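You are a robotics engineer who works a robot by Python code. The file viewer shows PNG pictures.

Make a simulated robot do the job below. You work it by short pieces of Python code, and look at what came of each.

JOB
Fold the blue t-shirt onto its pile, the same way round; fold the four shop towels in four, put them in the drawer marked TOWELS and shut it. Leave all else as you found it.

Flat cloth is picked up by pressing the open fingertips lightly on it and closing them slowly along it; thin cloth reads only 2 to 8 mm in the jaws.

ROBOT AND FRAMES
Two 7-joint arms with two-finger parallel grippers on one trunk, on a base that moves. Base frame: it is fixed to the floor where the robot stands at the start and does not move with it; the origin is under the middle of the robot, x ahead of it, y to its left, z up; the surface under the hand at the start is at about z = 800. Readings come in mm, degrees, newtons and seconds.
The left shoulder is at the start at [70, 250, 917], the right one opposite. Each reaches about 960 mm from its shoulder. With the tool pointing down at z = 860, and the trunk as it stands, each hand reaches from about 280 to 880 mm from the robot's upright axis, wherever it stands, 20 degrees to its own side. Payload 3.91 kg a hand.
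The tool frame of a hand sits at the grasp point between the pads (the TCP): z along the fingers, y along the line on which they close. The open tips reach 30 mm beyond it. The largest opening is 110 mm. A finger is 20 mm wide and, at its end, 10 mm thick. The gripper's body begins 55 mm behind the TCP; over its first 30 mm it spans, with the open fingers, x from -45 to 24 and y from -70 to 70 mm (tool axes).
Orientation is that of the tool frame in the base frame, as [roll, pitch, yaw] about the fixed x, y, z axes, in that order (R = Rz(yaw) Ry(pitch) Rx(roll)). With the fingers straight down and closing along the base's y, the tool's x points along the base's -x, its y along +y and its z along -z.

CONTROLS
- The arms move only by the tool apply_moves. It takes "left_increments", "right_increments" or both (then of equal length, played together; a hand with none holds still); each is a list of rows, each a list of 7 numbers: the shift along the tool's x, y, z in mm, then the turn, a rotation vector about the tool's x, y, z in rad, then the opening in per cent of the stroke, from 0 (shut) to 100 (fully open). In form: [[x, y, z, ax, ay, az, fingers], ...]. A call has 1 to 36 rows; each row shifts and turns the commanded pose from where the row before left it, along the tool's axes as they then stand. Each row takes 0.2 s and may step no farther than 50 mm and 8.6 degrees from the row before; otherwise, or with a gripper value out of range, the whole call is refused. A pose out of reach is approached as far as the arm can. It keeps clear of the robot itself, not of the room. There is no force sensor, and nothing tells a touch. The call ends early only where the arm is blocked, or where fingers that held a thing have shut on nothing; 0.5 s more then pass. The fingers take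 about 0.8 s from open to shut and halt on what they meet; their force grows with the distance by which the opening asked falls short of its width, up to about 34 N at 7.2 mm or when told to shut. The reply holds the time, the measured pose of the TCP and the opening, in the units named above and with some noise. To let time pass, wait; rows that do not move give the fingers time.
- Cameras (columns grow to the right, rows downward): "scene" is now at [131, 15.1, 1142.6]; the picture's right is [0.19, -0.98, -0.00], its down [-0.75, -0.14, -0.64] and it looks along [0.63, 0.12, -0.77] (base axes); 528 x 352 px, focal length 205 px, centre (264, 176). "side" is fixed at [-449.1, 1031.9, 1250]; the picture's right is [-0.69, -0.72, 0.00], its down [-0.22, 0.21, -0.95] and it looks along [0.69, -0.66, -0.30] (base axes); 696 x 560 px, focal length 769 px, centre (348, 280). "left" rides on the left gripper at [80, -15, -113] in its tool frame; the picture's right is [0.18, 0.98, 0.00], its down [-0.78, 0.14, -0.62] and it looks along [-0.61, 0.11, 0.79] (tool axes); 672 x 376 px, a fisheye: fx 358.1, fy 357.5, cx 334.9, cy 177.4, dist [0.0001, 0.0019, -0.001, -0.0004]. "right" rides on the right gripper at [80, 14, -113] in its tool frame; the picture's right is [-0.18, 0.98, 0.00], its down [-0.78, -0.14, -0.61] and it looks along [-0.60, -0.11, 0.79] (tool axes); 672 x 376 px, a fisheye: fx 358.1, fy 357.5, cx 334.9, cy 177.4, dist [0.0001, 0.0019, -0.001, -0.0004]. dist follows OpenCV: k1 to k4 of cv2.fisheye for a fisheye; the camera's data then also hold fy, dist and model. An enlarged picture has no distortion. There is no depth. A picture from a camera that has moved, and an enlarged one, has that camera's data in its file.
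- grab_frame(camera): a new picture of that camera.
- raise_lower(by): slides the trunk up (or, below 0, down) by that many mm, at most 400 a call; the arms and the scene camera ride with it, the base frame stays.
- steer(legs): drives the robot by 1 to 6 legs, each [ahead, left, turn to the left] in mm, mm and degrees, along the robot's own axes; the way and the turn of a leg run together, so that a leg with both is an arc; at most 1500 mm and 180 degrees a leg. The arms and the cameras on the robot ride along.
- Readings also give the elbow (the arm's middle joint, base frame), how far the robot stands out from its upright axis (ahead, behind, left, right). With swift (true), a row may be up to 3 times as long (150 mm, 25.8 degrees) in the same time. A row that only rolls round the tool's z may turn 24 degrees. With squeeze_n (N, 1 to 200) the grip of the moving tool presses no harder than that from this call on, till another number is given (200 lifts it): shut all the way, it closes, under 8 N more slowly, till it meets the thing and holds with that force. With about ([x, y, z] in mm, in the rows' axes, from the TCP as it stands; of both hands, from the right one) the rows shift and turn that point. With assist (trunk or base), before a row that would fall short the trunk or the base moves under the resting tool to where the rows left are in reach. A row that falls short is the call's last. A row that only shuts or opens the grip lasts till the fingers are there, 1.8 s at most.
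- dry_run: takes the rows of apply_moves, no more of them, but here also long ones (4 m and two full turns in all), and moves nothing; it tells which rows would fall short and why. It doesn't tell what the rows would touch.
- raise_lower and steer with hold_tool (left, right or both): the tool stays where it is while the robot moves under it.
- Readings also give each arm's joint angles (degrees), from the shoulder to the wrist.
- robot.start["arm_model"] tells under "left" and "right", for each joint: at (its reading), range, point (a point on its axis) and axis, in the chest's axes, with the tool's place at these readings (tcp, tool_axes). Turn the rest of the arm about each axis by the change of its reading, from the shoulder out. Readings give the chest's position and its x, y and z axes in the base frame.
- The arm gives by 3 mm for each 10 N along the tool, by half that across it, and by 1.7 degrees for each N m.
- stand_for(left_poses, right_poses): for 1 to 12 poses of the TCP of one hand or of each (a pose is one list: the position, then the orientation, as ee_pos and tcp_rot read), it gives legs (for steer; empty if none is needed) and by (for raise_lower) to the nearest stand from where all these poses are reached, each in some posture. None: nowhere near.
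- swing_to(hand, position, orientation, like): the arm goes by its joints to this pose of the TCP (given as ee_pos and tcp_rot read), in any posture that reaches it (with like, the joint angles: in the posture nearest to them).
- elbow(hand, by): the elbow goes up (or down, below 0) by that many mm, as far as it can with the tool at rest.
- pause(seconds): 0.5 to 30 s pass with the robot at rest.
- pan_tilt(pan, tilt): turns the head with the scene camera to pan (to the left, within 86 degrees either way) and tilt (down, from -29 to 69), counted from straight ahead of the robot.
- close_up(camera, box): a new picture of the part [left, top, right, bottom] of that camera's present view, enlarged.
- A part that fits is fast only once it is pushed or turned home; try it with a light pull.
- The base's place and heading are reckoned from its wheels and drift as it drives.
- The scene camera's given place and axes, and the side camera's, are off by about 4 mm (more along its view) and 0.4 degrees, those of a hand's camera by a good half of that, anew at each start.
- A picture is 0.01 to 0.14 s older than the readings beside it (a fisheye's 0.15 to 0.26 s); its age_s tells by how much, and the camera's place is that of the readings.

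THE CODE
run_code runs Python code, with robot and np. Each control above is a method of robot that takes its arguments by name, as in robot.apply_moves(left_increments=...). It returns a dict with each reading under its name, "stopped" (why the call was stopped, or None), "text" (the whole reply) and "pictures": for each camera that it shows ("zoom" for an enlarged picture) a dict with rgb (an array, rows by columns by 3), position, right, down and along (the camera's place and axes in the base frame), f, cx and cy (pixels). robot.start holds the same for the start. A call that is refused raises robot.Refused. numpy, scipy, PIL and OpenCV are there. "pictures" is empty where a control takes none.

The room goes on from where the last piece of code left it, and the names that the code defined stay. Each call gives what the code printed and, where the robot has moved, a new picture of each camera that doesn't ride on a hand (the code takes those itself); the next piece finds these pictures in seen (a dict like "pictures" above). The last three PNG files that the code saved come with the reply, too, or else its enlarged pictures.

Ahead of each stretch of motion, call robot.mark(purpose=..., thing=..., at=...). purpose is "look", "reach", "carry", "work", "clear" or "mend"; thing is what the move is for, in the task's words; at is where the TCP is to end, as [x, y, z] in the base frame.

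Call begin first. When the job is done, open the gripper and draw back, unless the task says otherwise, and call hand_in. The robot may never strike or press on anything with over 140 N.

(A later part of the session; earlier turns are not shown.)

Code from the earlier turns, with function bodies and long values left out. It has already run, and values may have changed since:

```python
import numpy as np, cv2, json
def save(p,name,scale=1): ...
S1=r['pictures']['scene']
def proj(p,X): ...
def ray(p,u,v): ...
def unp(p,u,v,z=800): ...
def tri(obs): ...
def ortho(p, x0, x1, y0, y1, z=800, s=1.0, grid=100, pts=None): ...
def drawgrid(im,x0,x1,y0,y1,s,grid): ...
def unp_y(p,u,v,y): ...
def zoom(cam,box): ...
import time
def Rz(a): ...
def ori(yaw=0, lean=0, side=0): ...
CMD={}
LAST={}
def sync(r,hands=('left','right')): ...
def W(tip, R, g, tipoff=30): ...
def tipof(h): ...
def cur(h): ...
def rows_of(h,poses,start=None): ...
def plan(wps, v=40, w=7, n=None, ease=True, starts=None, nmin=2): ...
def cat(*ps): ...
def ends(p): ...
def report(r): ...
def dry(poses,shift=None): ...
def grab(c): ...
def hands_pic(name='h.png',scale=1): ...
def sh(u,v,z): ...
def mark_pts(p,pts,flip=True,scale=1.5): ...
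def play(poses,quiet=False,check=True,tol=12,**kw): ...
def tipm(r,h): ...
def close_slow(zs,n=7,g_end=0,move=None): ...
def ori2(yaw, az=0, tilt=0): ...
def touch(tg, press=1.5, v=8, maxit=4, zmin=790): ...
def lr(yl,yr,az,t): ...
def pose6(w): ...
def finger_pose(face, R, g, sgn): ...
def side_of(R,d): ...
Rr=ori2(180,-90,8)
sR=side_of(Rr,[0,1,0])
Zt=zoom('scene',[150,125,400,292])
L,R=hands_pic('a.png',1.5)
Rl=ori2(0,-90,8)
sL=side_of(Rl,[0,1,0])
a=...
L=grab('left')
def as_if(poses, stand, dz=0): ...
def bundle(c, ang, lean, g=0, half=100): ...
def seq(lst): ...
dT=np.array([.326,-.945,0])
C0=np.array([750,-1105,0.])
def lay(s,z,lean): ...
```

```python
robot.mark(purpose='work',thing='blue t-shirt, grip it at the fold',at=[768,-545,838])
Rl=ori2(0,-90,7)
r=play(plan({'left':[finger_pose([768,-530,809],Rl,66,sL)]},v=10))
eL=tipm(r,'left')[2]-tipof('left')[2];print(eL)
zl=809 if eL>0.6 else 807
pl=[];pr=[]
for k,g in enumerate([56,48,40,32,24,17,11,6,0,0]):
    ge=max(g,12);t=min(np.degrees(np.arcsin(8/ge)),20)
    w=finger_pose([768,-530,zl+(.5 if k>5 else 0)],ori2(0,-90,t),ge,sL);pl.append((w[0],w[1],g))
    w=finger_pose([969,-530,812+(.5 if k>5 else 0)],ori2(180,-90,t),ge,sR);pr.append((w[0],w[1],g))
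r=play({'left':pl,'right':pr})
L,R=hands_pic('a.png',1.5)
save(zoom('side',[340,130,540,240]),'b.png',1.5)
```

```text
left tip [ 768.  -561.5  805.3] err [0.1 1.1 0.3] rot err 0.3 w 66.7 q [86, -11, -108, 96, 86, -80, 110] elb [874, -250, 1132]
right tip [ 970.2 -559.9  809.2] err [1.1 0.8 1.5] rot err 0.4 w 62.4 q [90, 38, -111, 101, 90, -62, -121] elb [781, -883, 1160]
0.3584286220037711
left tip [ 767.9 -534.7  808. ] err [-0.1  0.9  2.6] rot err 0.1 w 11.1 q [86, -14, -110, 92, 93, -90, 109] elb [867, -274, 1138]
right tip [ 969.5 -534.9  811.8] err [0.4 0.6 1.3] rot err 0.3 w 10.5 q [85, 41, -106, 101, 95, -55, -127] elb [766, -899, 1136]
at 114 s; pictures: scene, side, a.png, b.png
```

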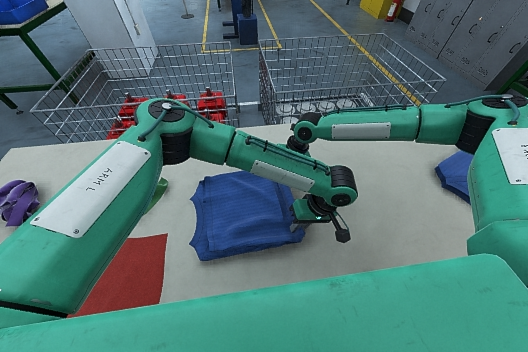

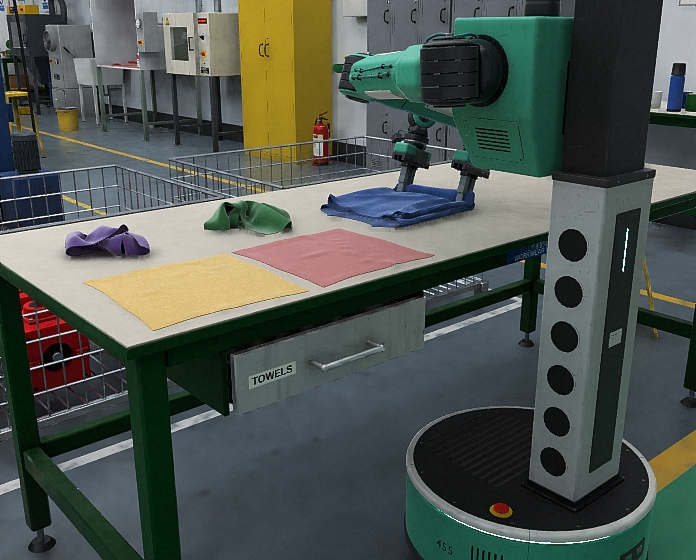

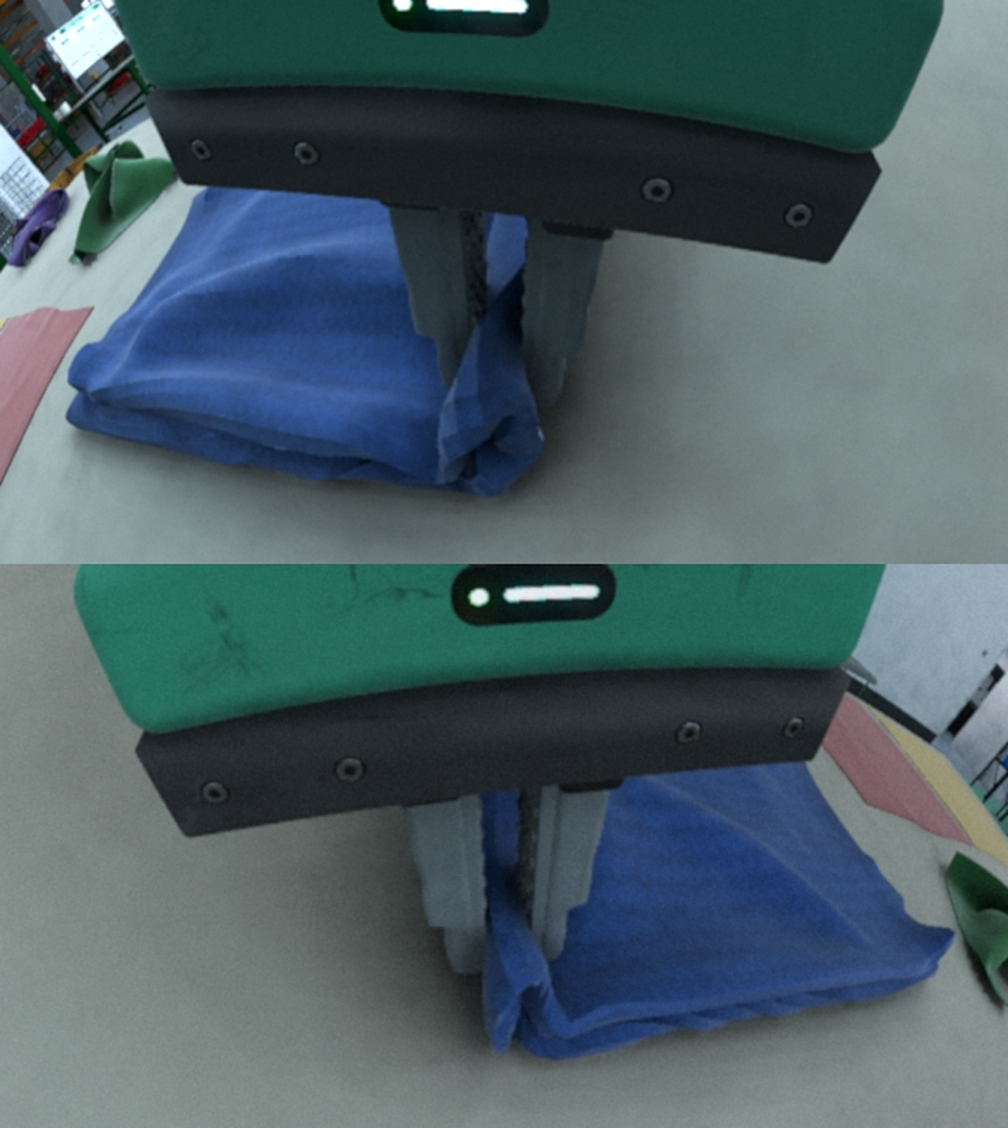

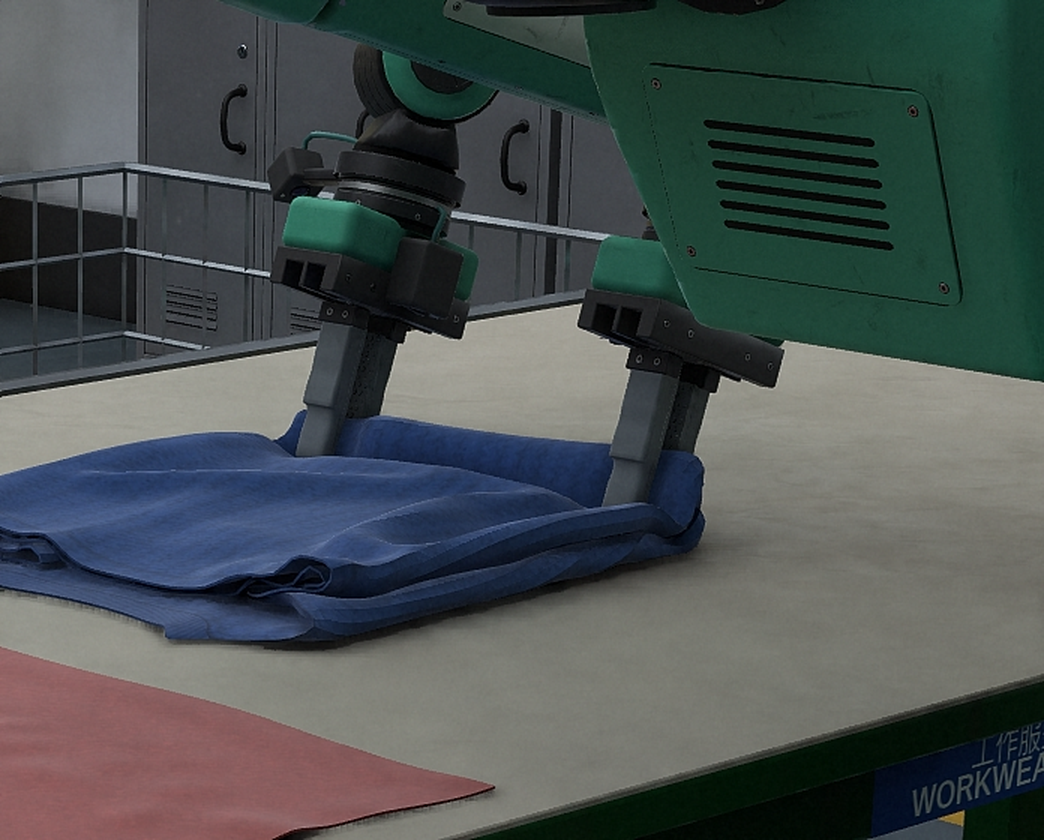

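```python
import itertools,re
def dry_txt(poses):
    a={h+'_increments':rows_of(h,poses[h]) for h in poses}
    return robot.dry_run(**a)['text']
res=[]
t0=time.time()
for x,y,hd,dz in itertools.product((260,320,380),(-1260,-1310,-1360),(-10,-20,-30),(60,130)):
    st=(x,y,hd);fw=np.array([np.cos(np.radians(hd)),np.sin(np.radians(hd)),0])
    mid=bundle(np.array([st[0],st[1],1220])+fw*480,hd+90,0)
    pp=as_if(seq([mid,bundle(C0+dT*10+[0,0,1210],45,0),lay(-15,1170,0),lay(100,1070,10),lay(220,950,25),lay(320,860,45),lay(370,890,40)]),st,dz)
    pre=seq([bundle([868,-470,1000],180,0),bundle([868,-420,1080],135,0)])
    t=dry_txt(cat(pre,pp))
    s=sum(float(v) for v in re.findall(r'short by ([\d.]+) mm',t))
    res.append((s,st,dz,re.findall(r'(left|right) hand would fall short: (row [\d, ]+)',t)))
res.sort(key=lambda a:a[0])
for q in res[:14]: print(q)
print(time.time()-t0)
```

```text
(0, (320, -1260, -20), 60, [])
(0, (320, -1310, -10), 60, [])
(8.0, (260, -1260, -20), 60, [('left', 'row 8, 9 ')])
(8.0, (260, -1260, -30), 60, [('right', 'row 4, 5, 6 ')])
(9.0, (320, -1260, -20), 130, [('left', 'row 9 ')])
(11.0, (320, -1260, -10), 60, [('left', 'row 8, 9 ')])
(14.0, (380, -1260, -10), 60, [('right', 'row 5, 6 ')])
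(21.0, (320, -1360, -20), 130, [('right', 'row 4, 5, 6 ')])
(22.0, (260, -1310, -10), 60, [('left', 'row 8, 9 ')])
(24.0, (260, -1360, -20), 130, [('right', 'row 4, 5, 6 ')])
(25.0, (380, -1360, -20), 130, [('right', 'row 4, 5, 6 ')])
(27.0, (320, -1260, -10), 130, [('left', 'row 8, 9 ')])
(28.0, (260, -1260, -20), 130, [('left', 'row 8, 9 ')])
(29.0, (320, -1360, -10), 130, [('right', 'row 5 ')])
38.328895807266235
at 114 s; pictures: scene, side
```

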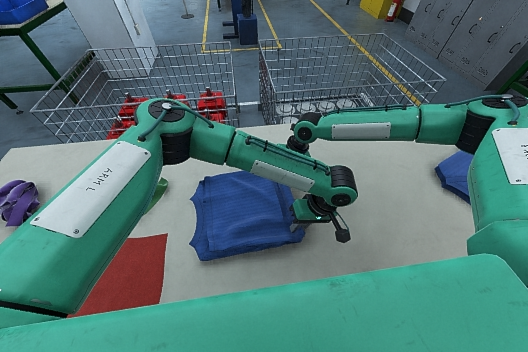

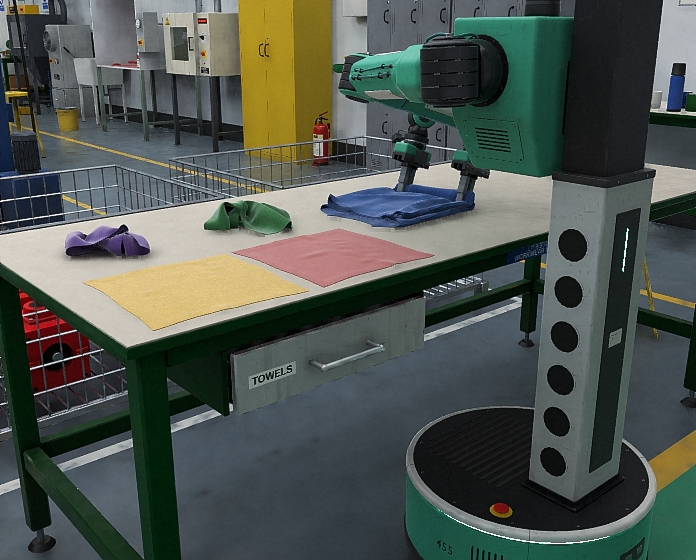

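```python
z=zoom('scene',[380,60,528,260]);save(z,'a.png',1.5)
im=cv2.resize(S1['rgb'],None,fx=3,fy=3,interpolation=cv2.INTER_CUBIC)
for q in [(425,-1550,800),(437,-1490,750),(437,-1490,400),(437,-1490,100),(487,-1490,400),(437,-1540,400)]:
    u,v=proj(S1,q)*3;cv2.drawMarker(im,(int(u),int(v)),(255,0,255),cv2.MARKER_CROSS,10,1)
save(im[250:700,950:1400],'b.png',2)
res=[]
for (x,y),hd,dz in itertools.product(((200,-1265),(250,-1220),(300,-1190),(350,-1170),(400,-1160)),(-20,-28,-36,-44),(0,60)):
    st=(x,y,hd);fw=np.array([np.cos(np.radians(hd)),np.sin(np.radians(hd)),0])
    mid=bundle(np.array([st[0],st[1],1220])+fw*480,hd+90,0)
    pp=as_if(seq([mid,bundle(C0+dT*10+[0,0,1210],40,0),lay(-15,1170,0),lay(100,1070,10),lay(220,950,25),lay(320,860,42),lay(360,890,35)]),st,dz)
    pre=seq([bundle([868,-470,1000],180,0),bundle([868,-420,1080],135,0)])
    t=dry_txt(cat(pre,pp))
    s=sum(float(v) for v in re.findall(r'short by ([\d.]+) mm',t))
    res.append((s,st,dz,re.findall(r'(left|right) hand would fall short: (row [\d, ]+)',t)))
res.sort(key=lambda a:a[0])
for q in res[:14]: print(q)
```

```text
(0, (250, -1220, -28), 60, [])
(0, (300, -1190, -28), 0, [])
(0, (300, -1190, -28), 60, [])
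(0, (350, -1170, -20), 0, [])
(0, (350, -1170, -28), 0, [])
(0, (350, -1170, -28), 60, [])
(0, (350, -1170, -36), 0, [])
(0, (400, -1160, -20), 0, [])
(0, (400, -1160, -28), 0, [])
(0, (400, -1160, -36), 0, [])
(3.0, (300, -1190, -20), 0, [('left', 'row 8, 9 ')])
(15.0, (300, -1190, -20), 60, [('left', 'row 8, 9 ')])
(17.0, (350, -1170, -36), 60, [('right', 'row 5 ')])
(18.0, (250, -1220, -20), 0, [('left', 'row 8, 9 ')])
at 114 s; pictures: scene, side, a.png, b.png
```

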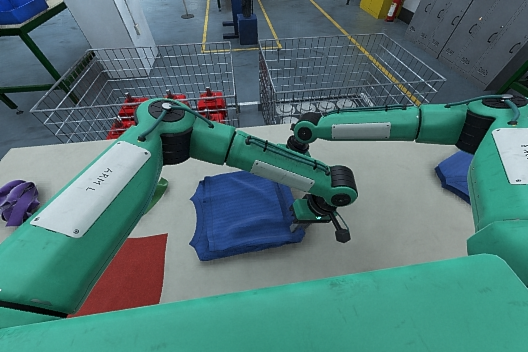

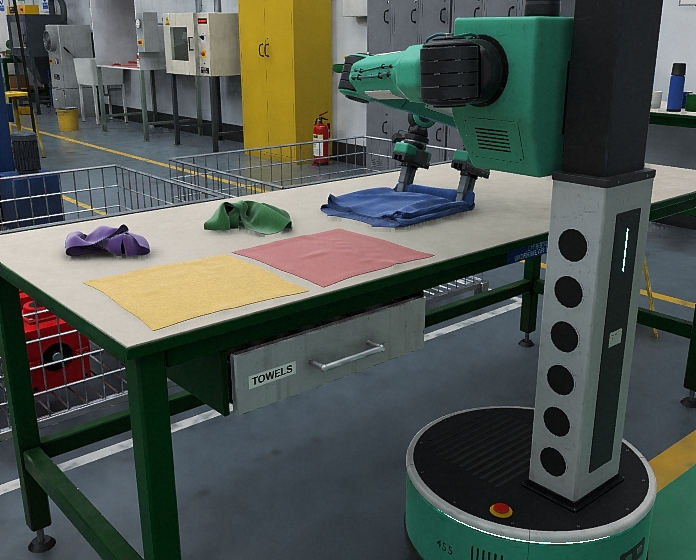

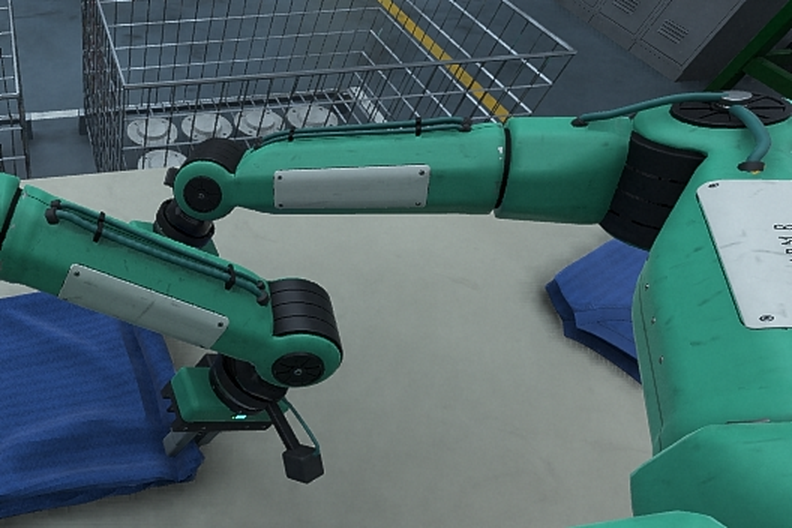

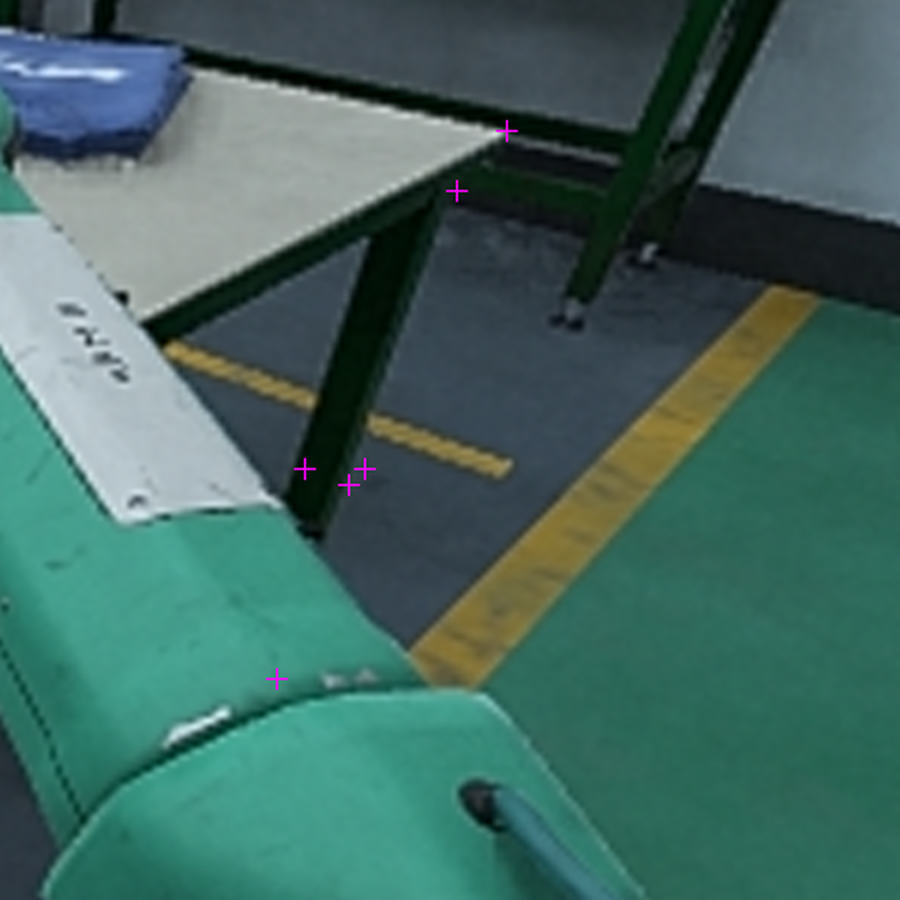

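```python
H=100.5
pp=seq([bundle([868.5,-515,855],180,-16,0,H),bundle([868.5,-450,950],180,-6,0,H),bundle([868.5,-390,1060],180,0,0,H),bundle([872,-375,1175],175,0,0,H)])
p2=seq([bundle([880,-378,1205],150,0,0,H),bundle([885,-390,1218],120,0,0,H),bundle([886,-408,1220],87,0,0,H)])
print(pp['left'][0][1].as_euler('xyz',degrees=True),CMD['left']['R'].as_euler('xyz',degrees=True))
```

```text
[164.   0. 180.] [160.   0. 180.]
at 114 s; pictures: none, as the robot has not moved
```

```python
robot.mark(purpose='carry',thing='blue t-shirt, to its pile',at=[886,-408,1250])
full=plan(cat(pp,p2),v=36,w=6)
print(len(full['left']))
r=play(full)
save(zoom('side',[260,0,600,270]),'b.png',1.5)
L,R=hands_pic('a.png',1.5)
```

```text
28
left tip [ 891.4 -305.8 1220.1] err [-0.1  1.9  0.1] rot err 0.3 w 10.0 q [121, 32, -85, 103, 120, -103, -14] elb [801, 43, 1347]
right tip [ 880.6 -506.5 1220.1] err [-0.1  2.   0.1] rot err 0.2 w 9.5 q [136, 30, -105, 103, 130, -92, -22] elb [705, -834, 1419]
at 121 s; pictures: scene, side, b.png, a.png
```

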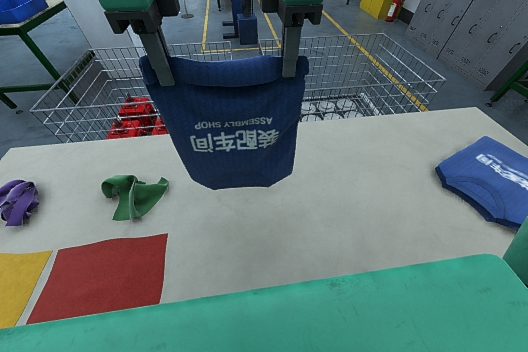

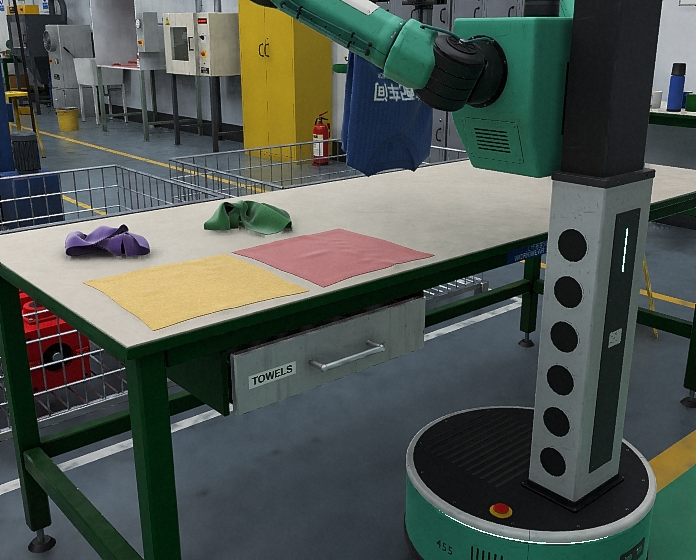

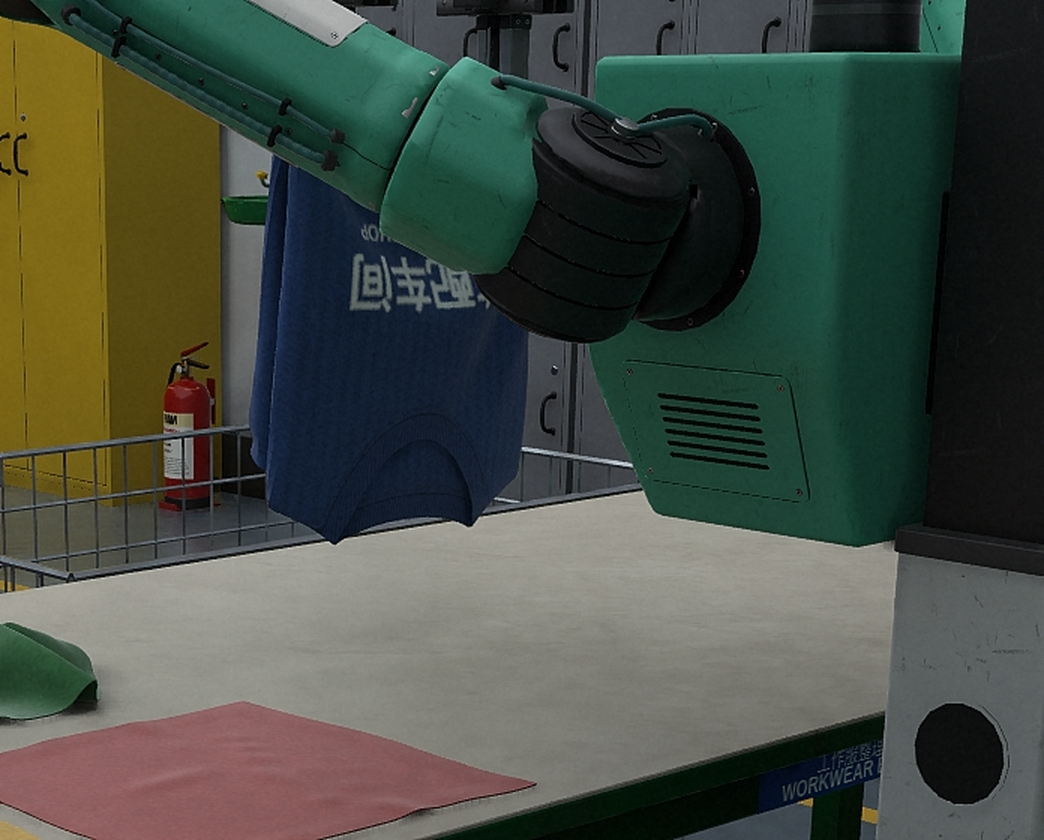

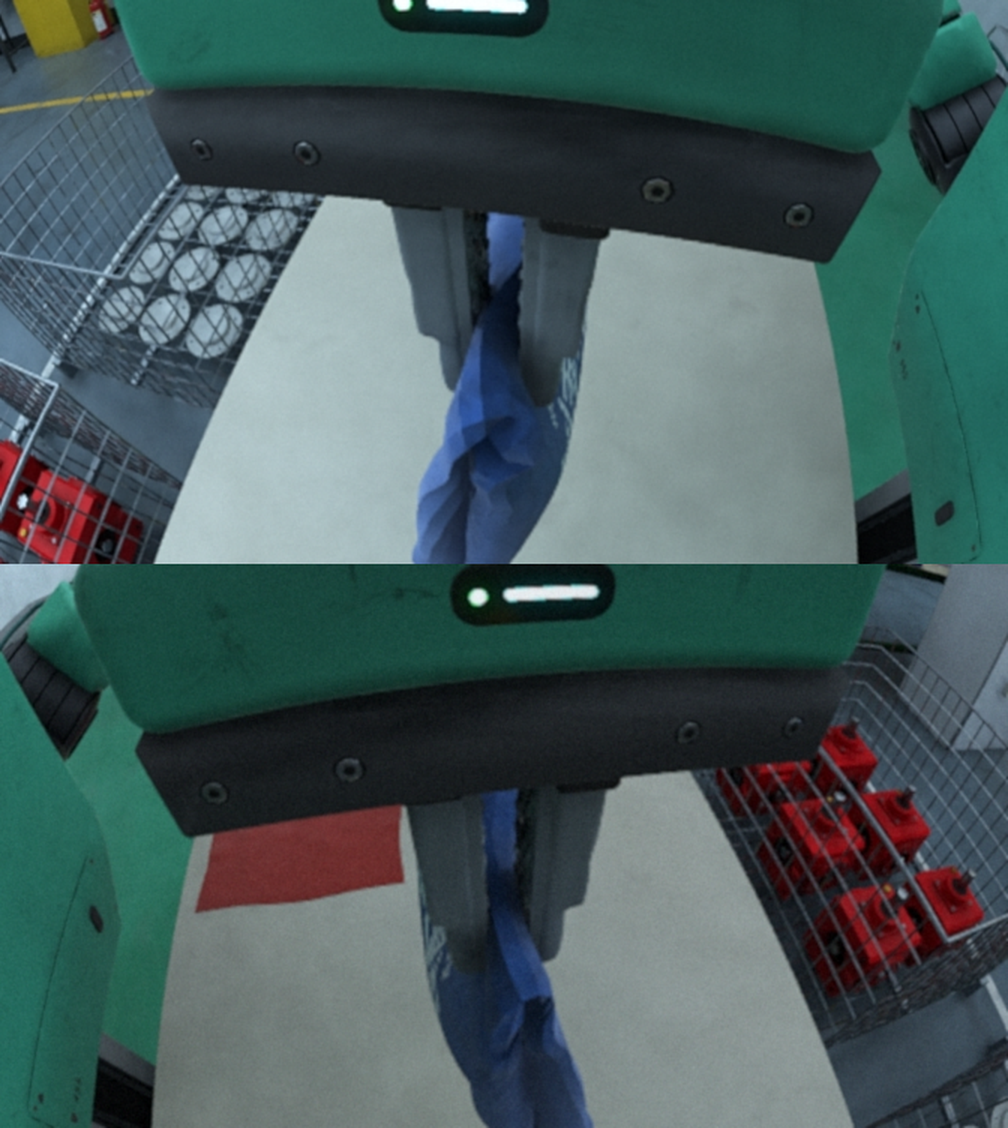

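```python
zs=zoom('side',[260,0,600,270]);sc=grab('scene')
print(tri([(zs,335/1.5,543/1.5),(sc,213,189.5)]),tri([(zs,472/1.5,526/1.5),(sc,270,186.5)]))
def leg_to(x,y,hd):
    x0,y0,h0=LAST['robot x, y, heading'];d=hd-h0
    v=Rz(-(h0+d/2)).apply([x-x0,y-y0,0])/np.sinc(np.radians(d)/2/np.pi)
    return [float(v[0]),float(v[1]),float(d)]
st=(345,-1150,-28)
fw=np.array([np.cos(np.radians(-28)),np.sin(np.radians(-28)),0])
mid=bundle(np.array([st[0],st[1],1220])+fw*480,62,0)
dry(as_if(seq([mid,bundle(C0+dT*10+[0,0,1210],40,0),lay(-25,1170,0),lay(100,1070,10),lay(220,950,25),lay(320,860,42),lay(360,890,35)]),st,0))
print(leg_to(*st))
```

```text
(array([ 887.46564554, -317.09503864,  908.8110259 ]), [4.136509241329948, 4.136509241329844]) (array([ 874.89011159, -475.86220742,  904.11477626]), [8.744128659130844, 8.744128659130734])
every row is in reach
[143.69014413651382, -760.337389780351, -25.3]
at 121 s; pictures: scene, side, 317_zoom.png
```

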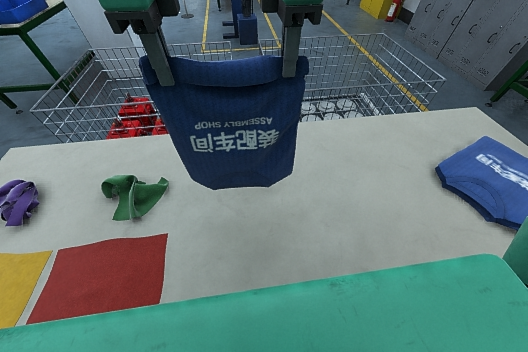

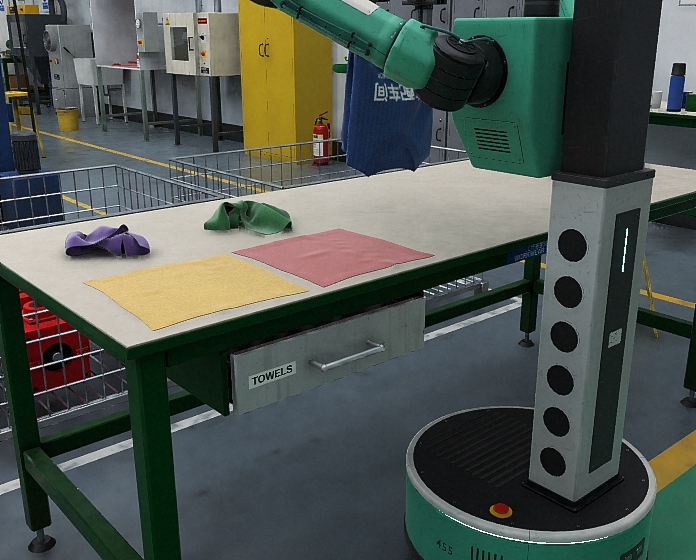

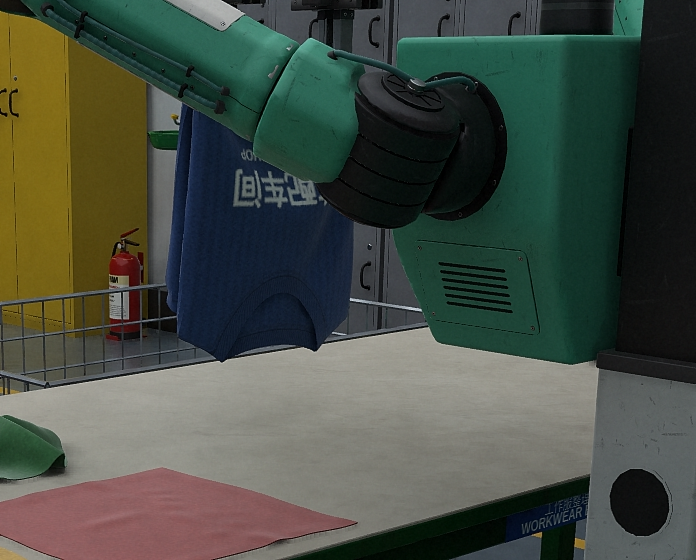

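```python
robot.mark(purpose='carry',thing='blue t-shirt, to its pile',at=[816,-1287,1250])
r=robot.steer(legs=[leg_to(*st)]);sync(r);report(r);print(r['robot x, y, heading'])
sc=grab('scene');save(sc,'a.png',2)
save(ortho(sc,550,1100,-1600,-950,z=835,s=1.6,grid=50,pts=[(891,-1094),(636,-1190),(742,-1465),(980,-1375)]),'b.png')
```

```text
left tip [  815.3 -1270.9  1220.2] err [0. 0. 0.] rot err 0.0 w 9.7 q [121, 32, -85, 104, 120, -103, -14] elb [887, -916, 1347]
right tip [  718.7 -1447.2  1219.8] err [0. 0. 0.] rot err 0.0 w 9.5 q [136, 30, -105, 103, 130, -92, -22] elb [418, -1663, 1420]
[351.9, -1128.8, -29.0]
at 125 s; pictures: scene, side, a.png, b.png
```

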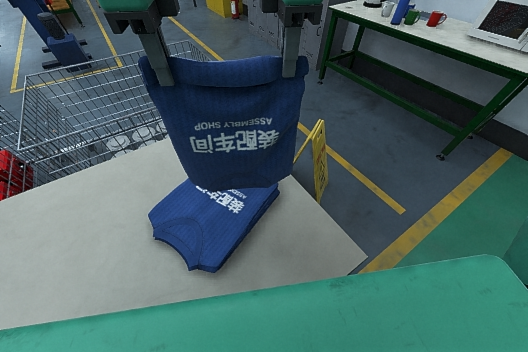

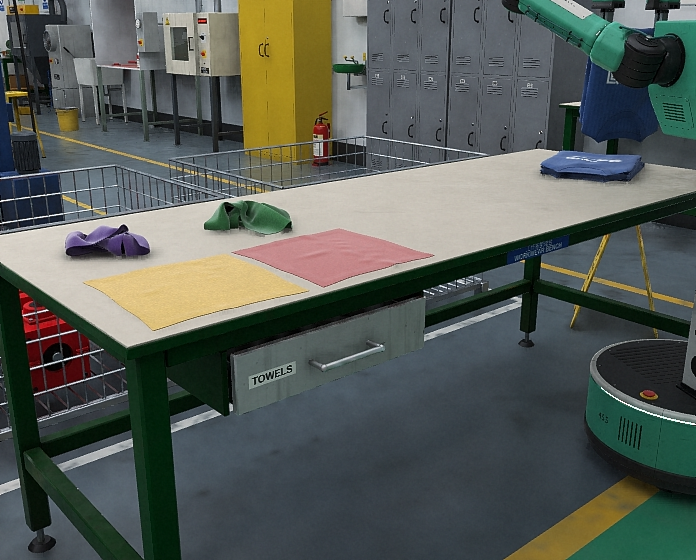

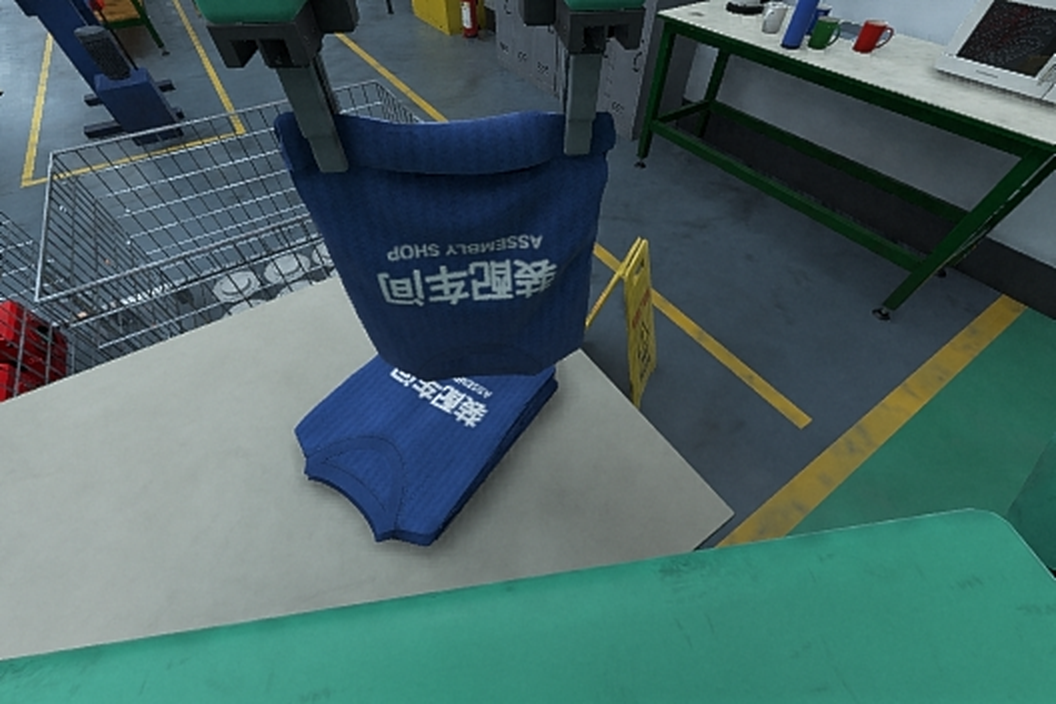

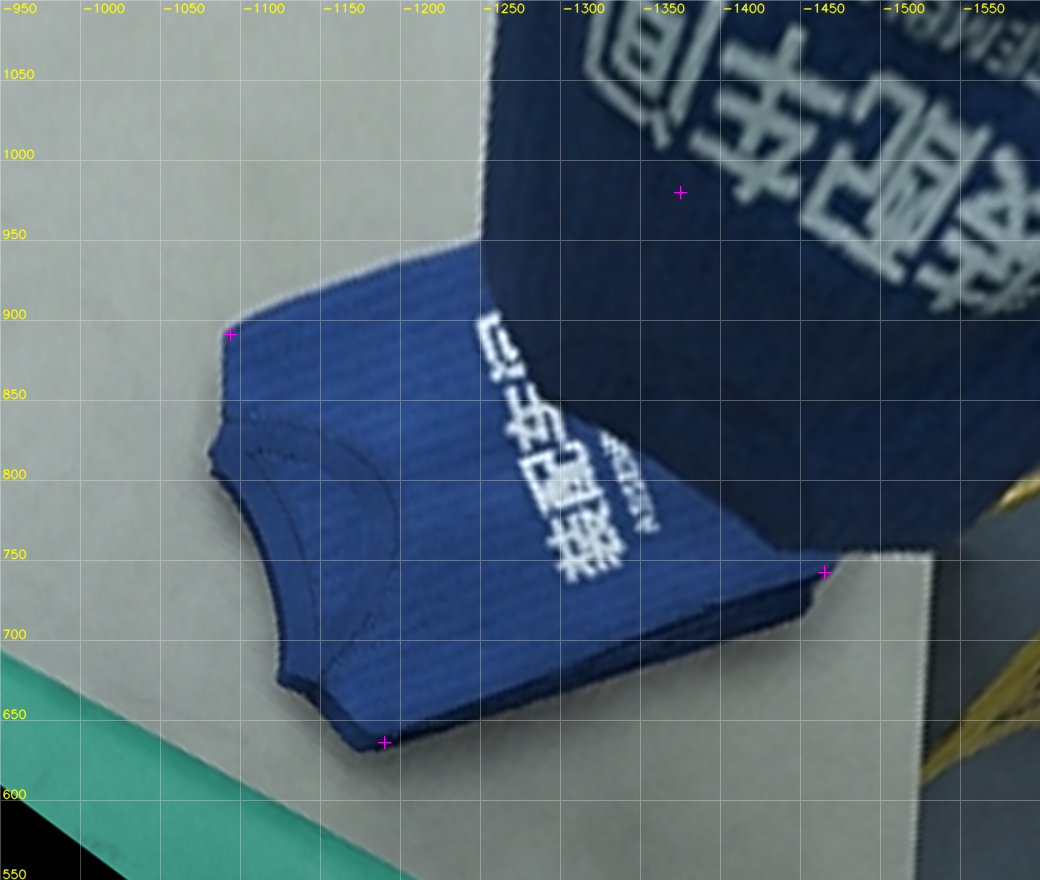

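```python
ANG=20;dT=np.array([.342,-.940,0]);eT=np.array([.940,.342,0]);C0=np.array([752,-1106,0.])-eT*3
def lay(s,z,lean,g=0,off=0,ang=None): return bundle(C0+dT*s+eT*off+[0,0,z],ang or ANG,lean,g,H)
a=plan(seq([bundle(C0+dT*110+eT*-10+[0,0,1220],42,0,0,H),lay(15,1205,0,ang=24),lay(-8,1180,0)]),v=28,w=6)
b=plan(seq([lay(0,1152,0),lay(58,1105,4),lay(150,1025,14)]),v=20,starts=ends(a))
rest=plan(seq([lay(240,940,28),lay(322,864,44),lay(365,885,40)]),v=22,starts=ends(b))
dry(cat(a,b,rest))
robot.mark(purpose='carry',thing='blue t-shirt, onto its pile',at=lay(322,864,44)[0][0].tolist())
r=play(a)
sc=grab('scene');save(sc,'a.png',2)
save(zoom('side',[500,20,696,200]),'b.png',1.5)
```

```text
left hand would fall short: row 35, 36 (row 35: joint 3, 6 at its end (1 is at the shoulder); short by 18.0 mm and 1.0 degrees; no clear posture reaches the last pose from here; it does with the base 100.0 mm ahead and 0.0 to the left; it does with the tool turned by [-14.0, -23.0, -14.0] degrees about the base axes; with assist the robot looks for a place from which the rows are in reach)
left tip [  840.8 -1064.4  1179.8] err [-0.1  0.7 -0.2] rot err 0.1 w 9.7 q [122, 63, -85, 123, 121, -109, -66] elb [845, -717, 1272]
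right tip [  651.5 -1132.3  1179.7] err [-0.4  1.7 -0.3] rot err 0.2 w 9.2 q [144, -2, -93, 106, 142, -74, 50] elb [512, -1465, 1489]
at 131 s; pictures: scene, side, a.png, b.png
```

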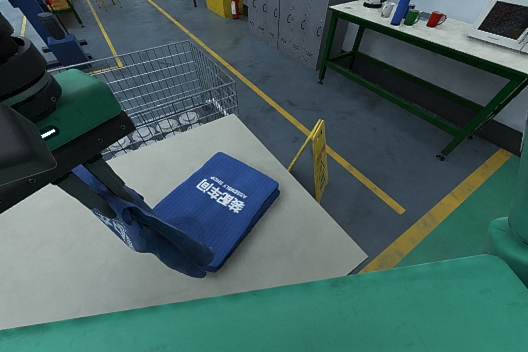

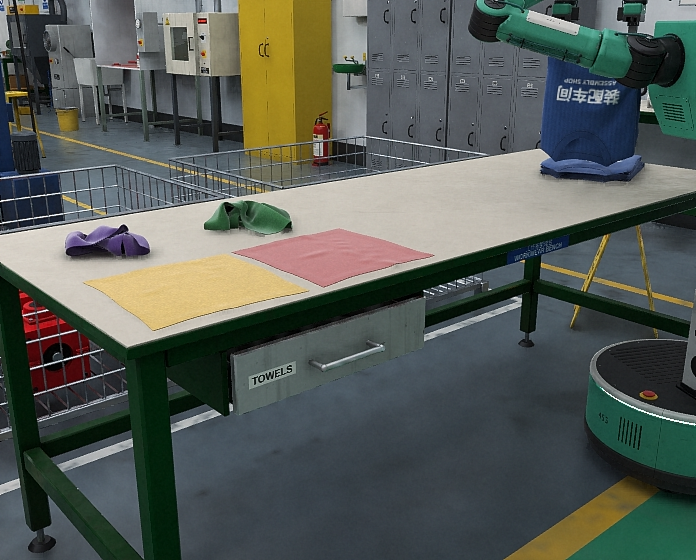

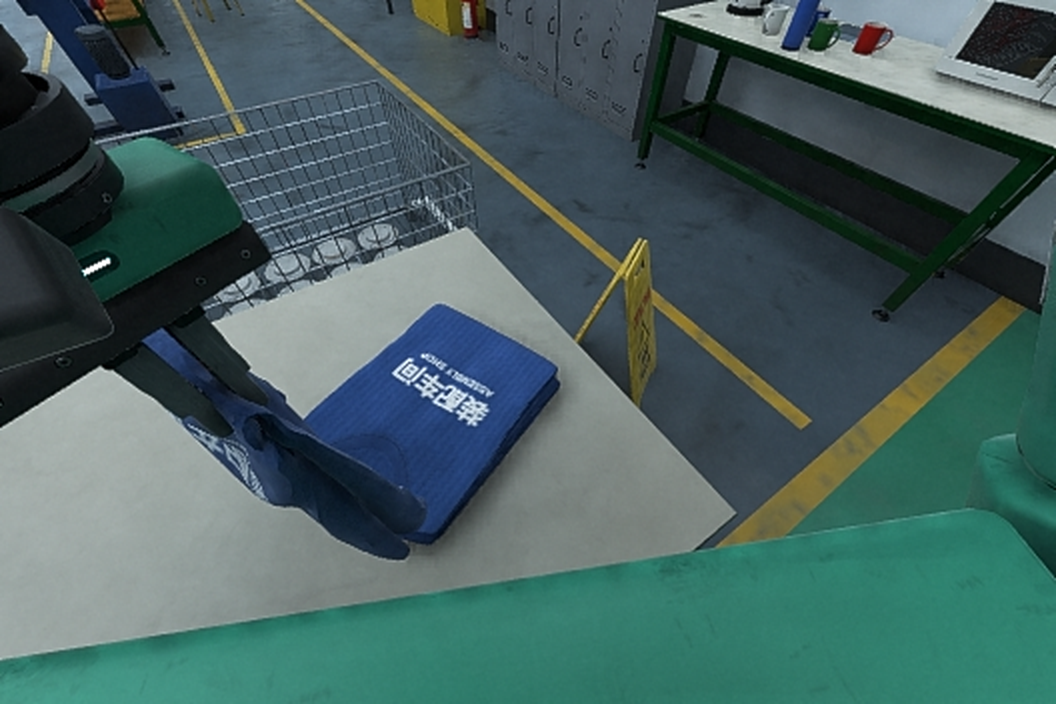

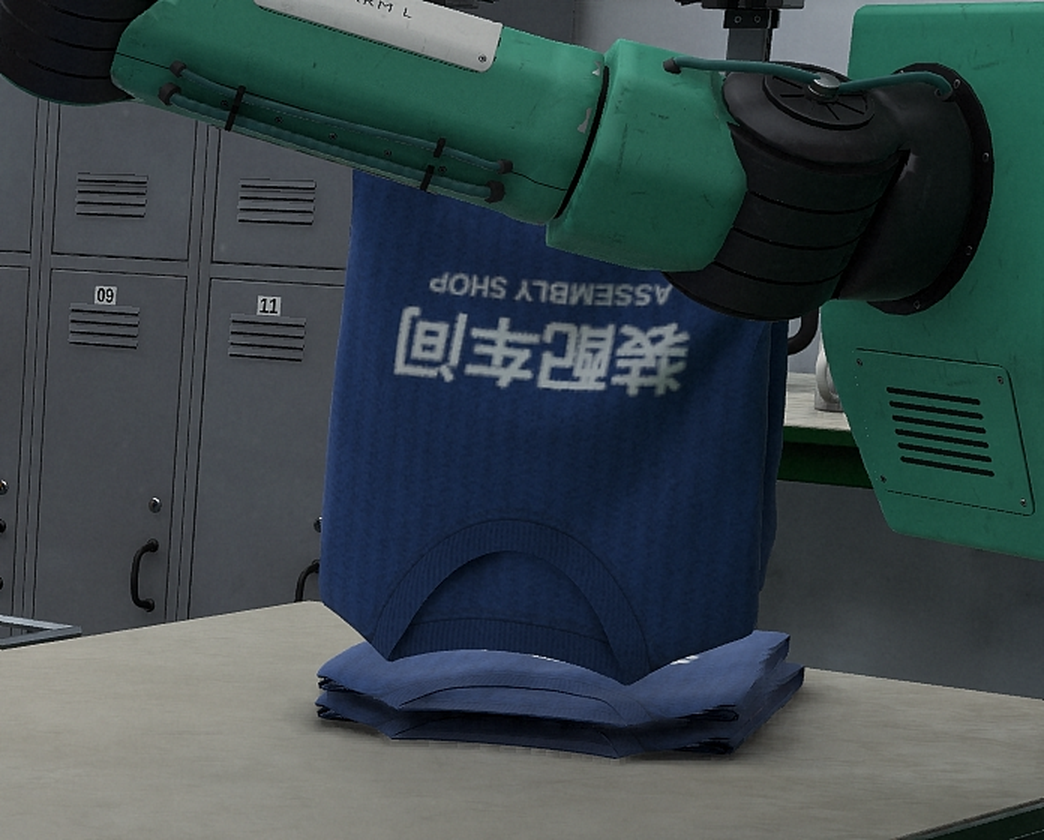

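```python
C0=C0-eT*3
b=plan(seq([lay(2,1156,0),lay(58,1107,4),lay(150,1025,14)]),v=20)
r=play(b)
z=zoom('scene',[110,110,330,290]);save(z,'a.png',2)
save(zoom('side',[510,70,680,200]),'b.png',1.5)
save(ortho(z,550,1100,-1600,-950,z=840,s=1.6,grid=50,pts=[(822,-1083),(682,-1128),(896,-1090),(640,-1185)]),'c.png')
```

```text
left tip [  891.8 -1213.4  1025.3] err [-0.3  1.5  0.4] rot err 0.4 w 9.5 q [106, 38, -99, 106, 108, -100, -64] elb [919, -890, 1252]
right tip [  703.  -1282.8  1024.9] err [-0.3  0.8 -0. ] rot err 0.4 w 9.2 q [123, 16, -111, 117, 127, -59, 36] elb [532, -1623, 1373]
at 134 s; pictures: scene, side, a.png, b.png, c.png
```

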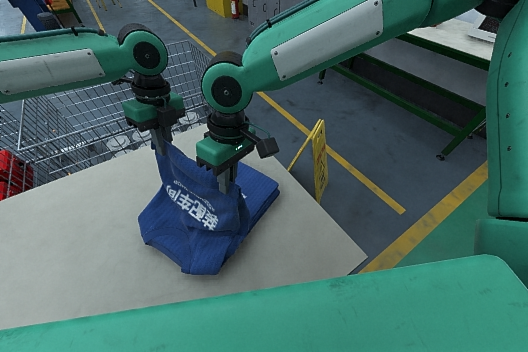

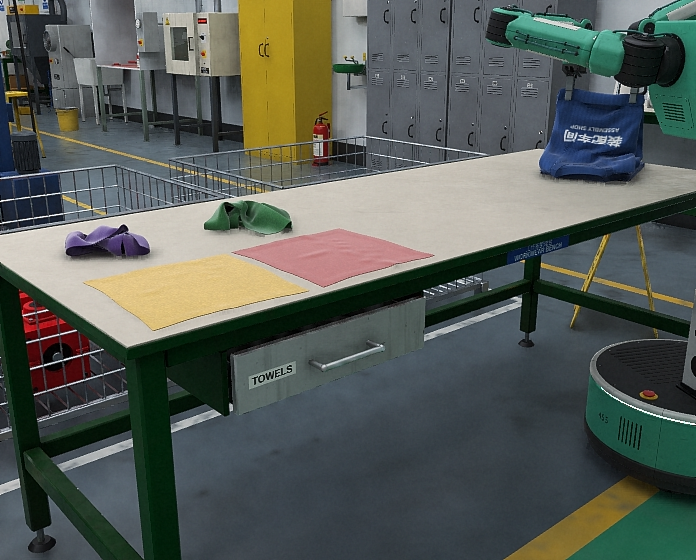

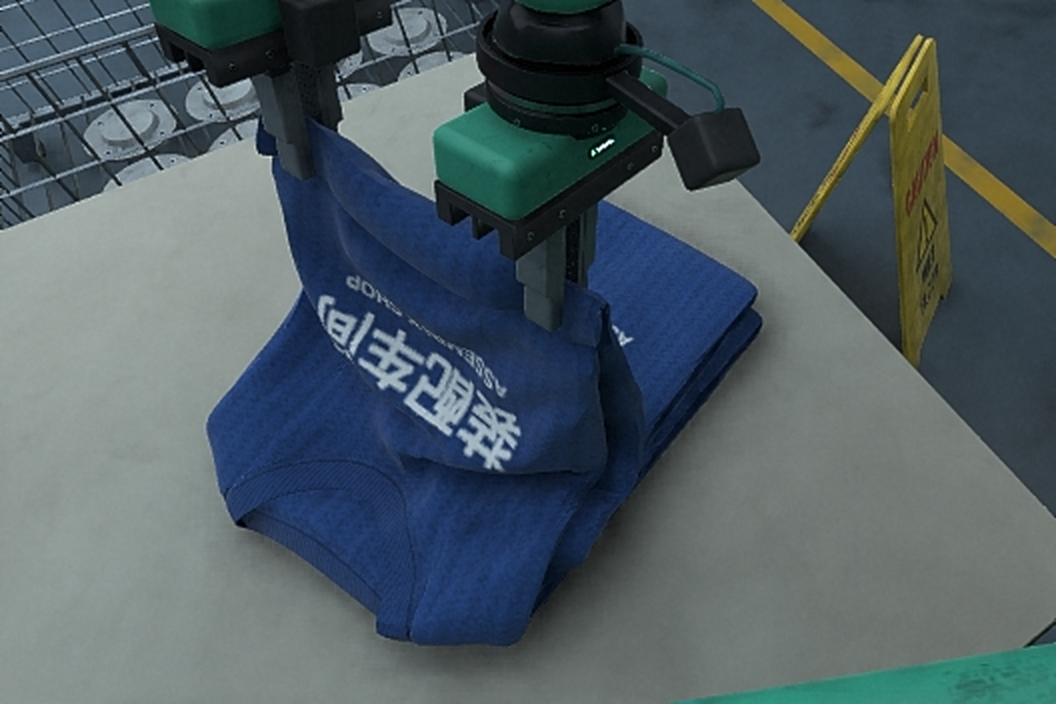

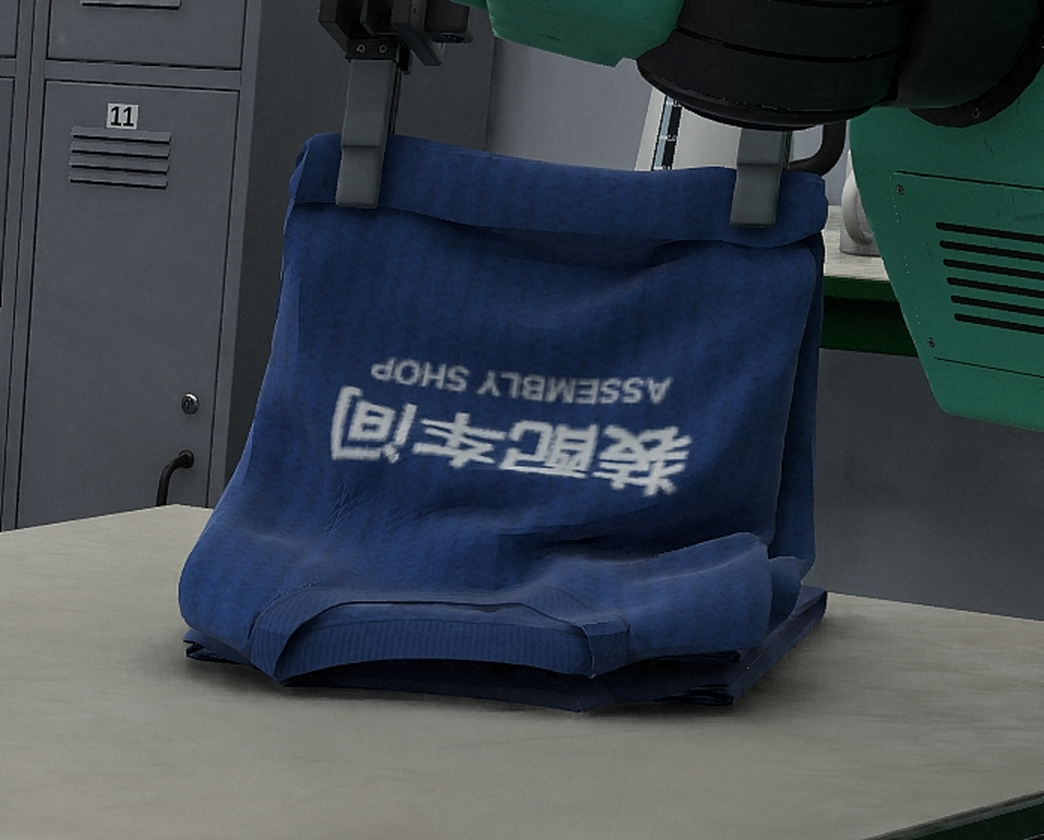

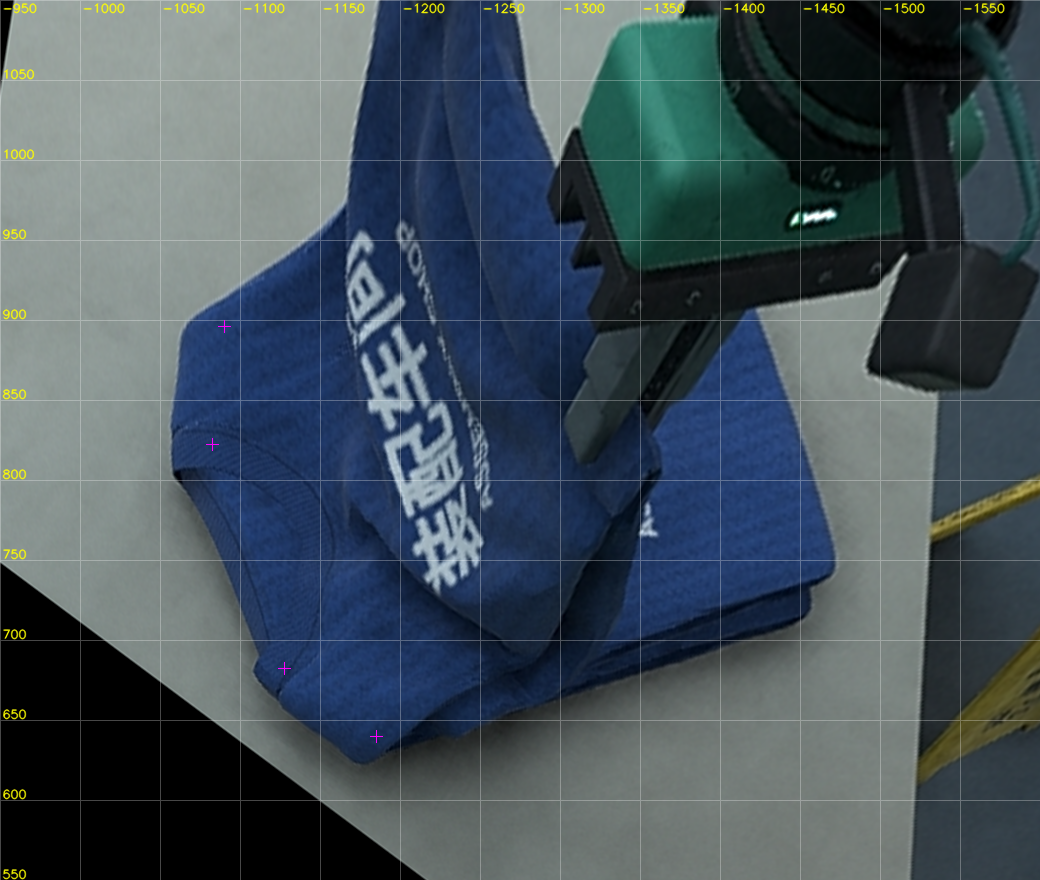

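```python
b=plan(seq([lay(192,1012,19),lay(258,945,30),lay(320,872,44)]),v=18)
r=play(b)
z=zoom('scene',[110,110,330,290]);save(z,'a.png',2)
save(zoom('side',[510,70,680,200]),'b.png',1.5)
save(ortho(z,550,1100,-1600,-950,z=850,s=1.6,grid=50,pts=[(822,-1083),(682,-1128),(896,-1090),(640,-1185)]),'c.png')
```

```text
left tip [  950.6 -1373.2   871.9] err [0.3 1.4 0. ] rot err 0.3 w 9.2 q [89, -9, -125, 33, 116, -114, -94] elb [838, -1198, 1147]
right tip [  761.5 -1441.9   871.6] err [ 0.2  1.3 -0.5] rot err 0.1 w 8.9 q [92, 33, -113, 90, 139, -69, -11] elb [496, -1724, 1171]
at 139 s; pictures: scene, side, a.png, b.png, c.png
```

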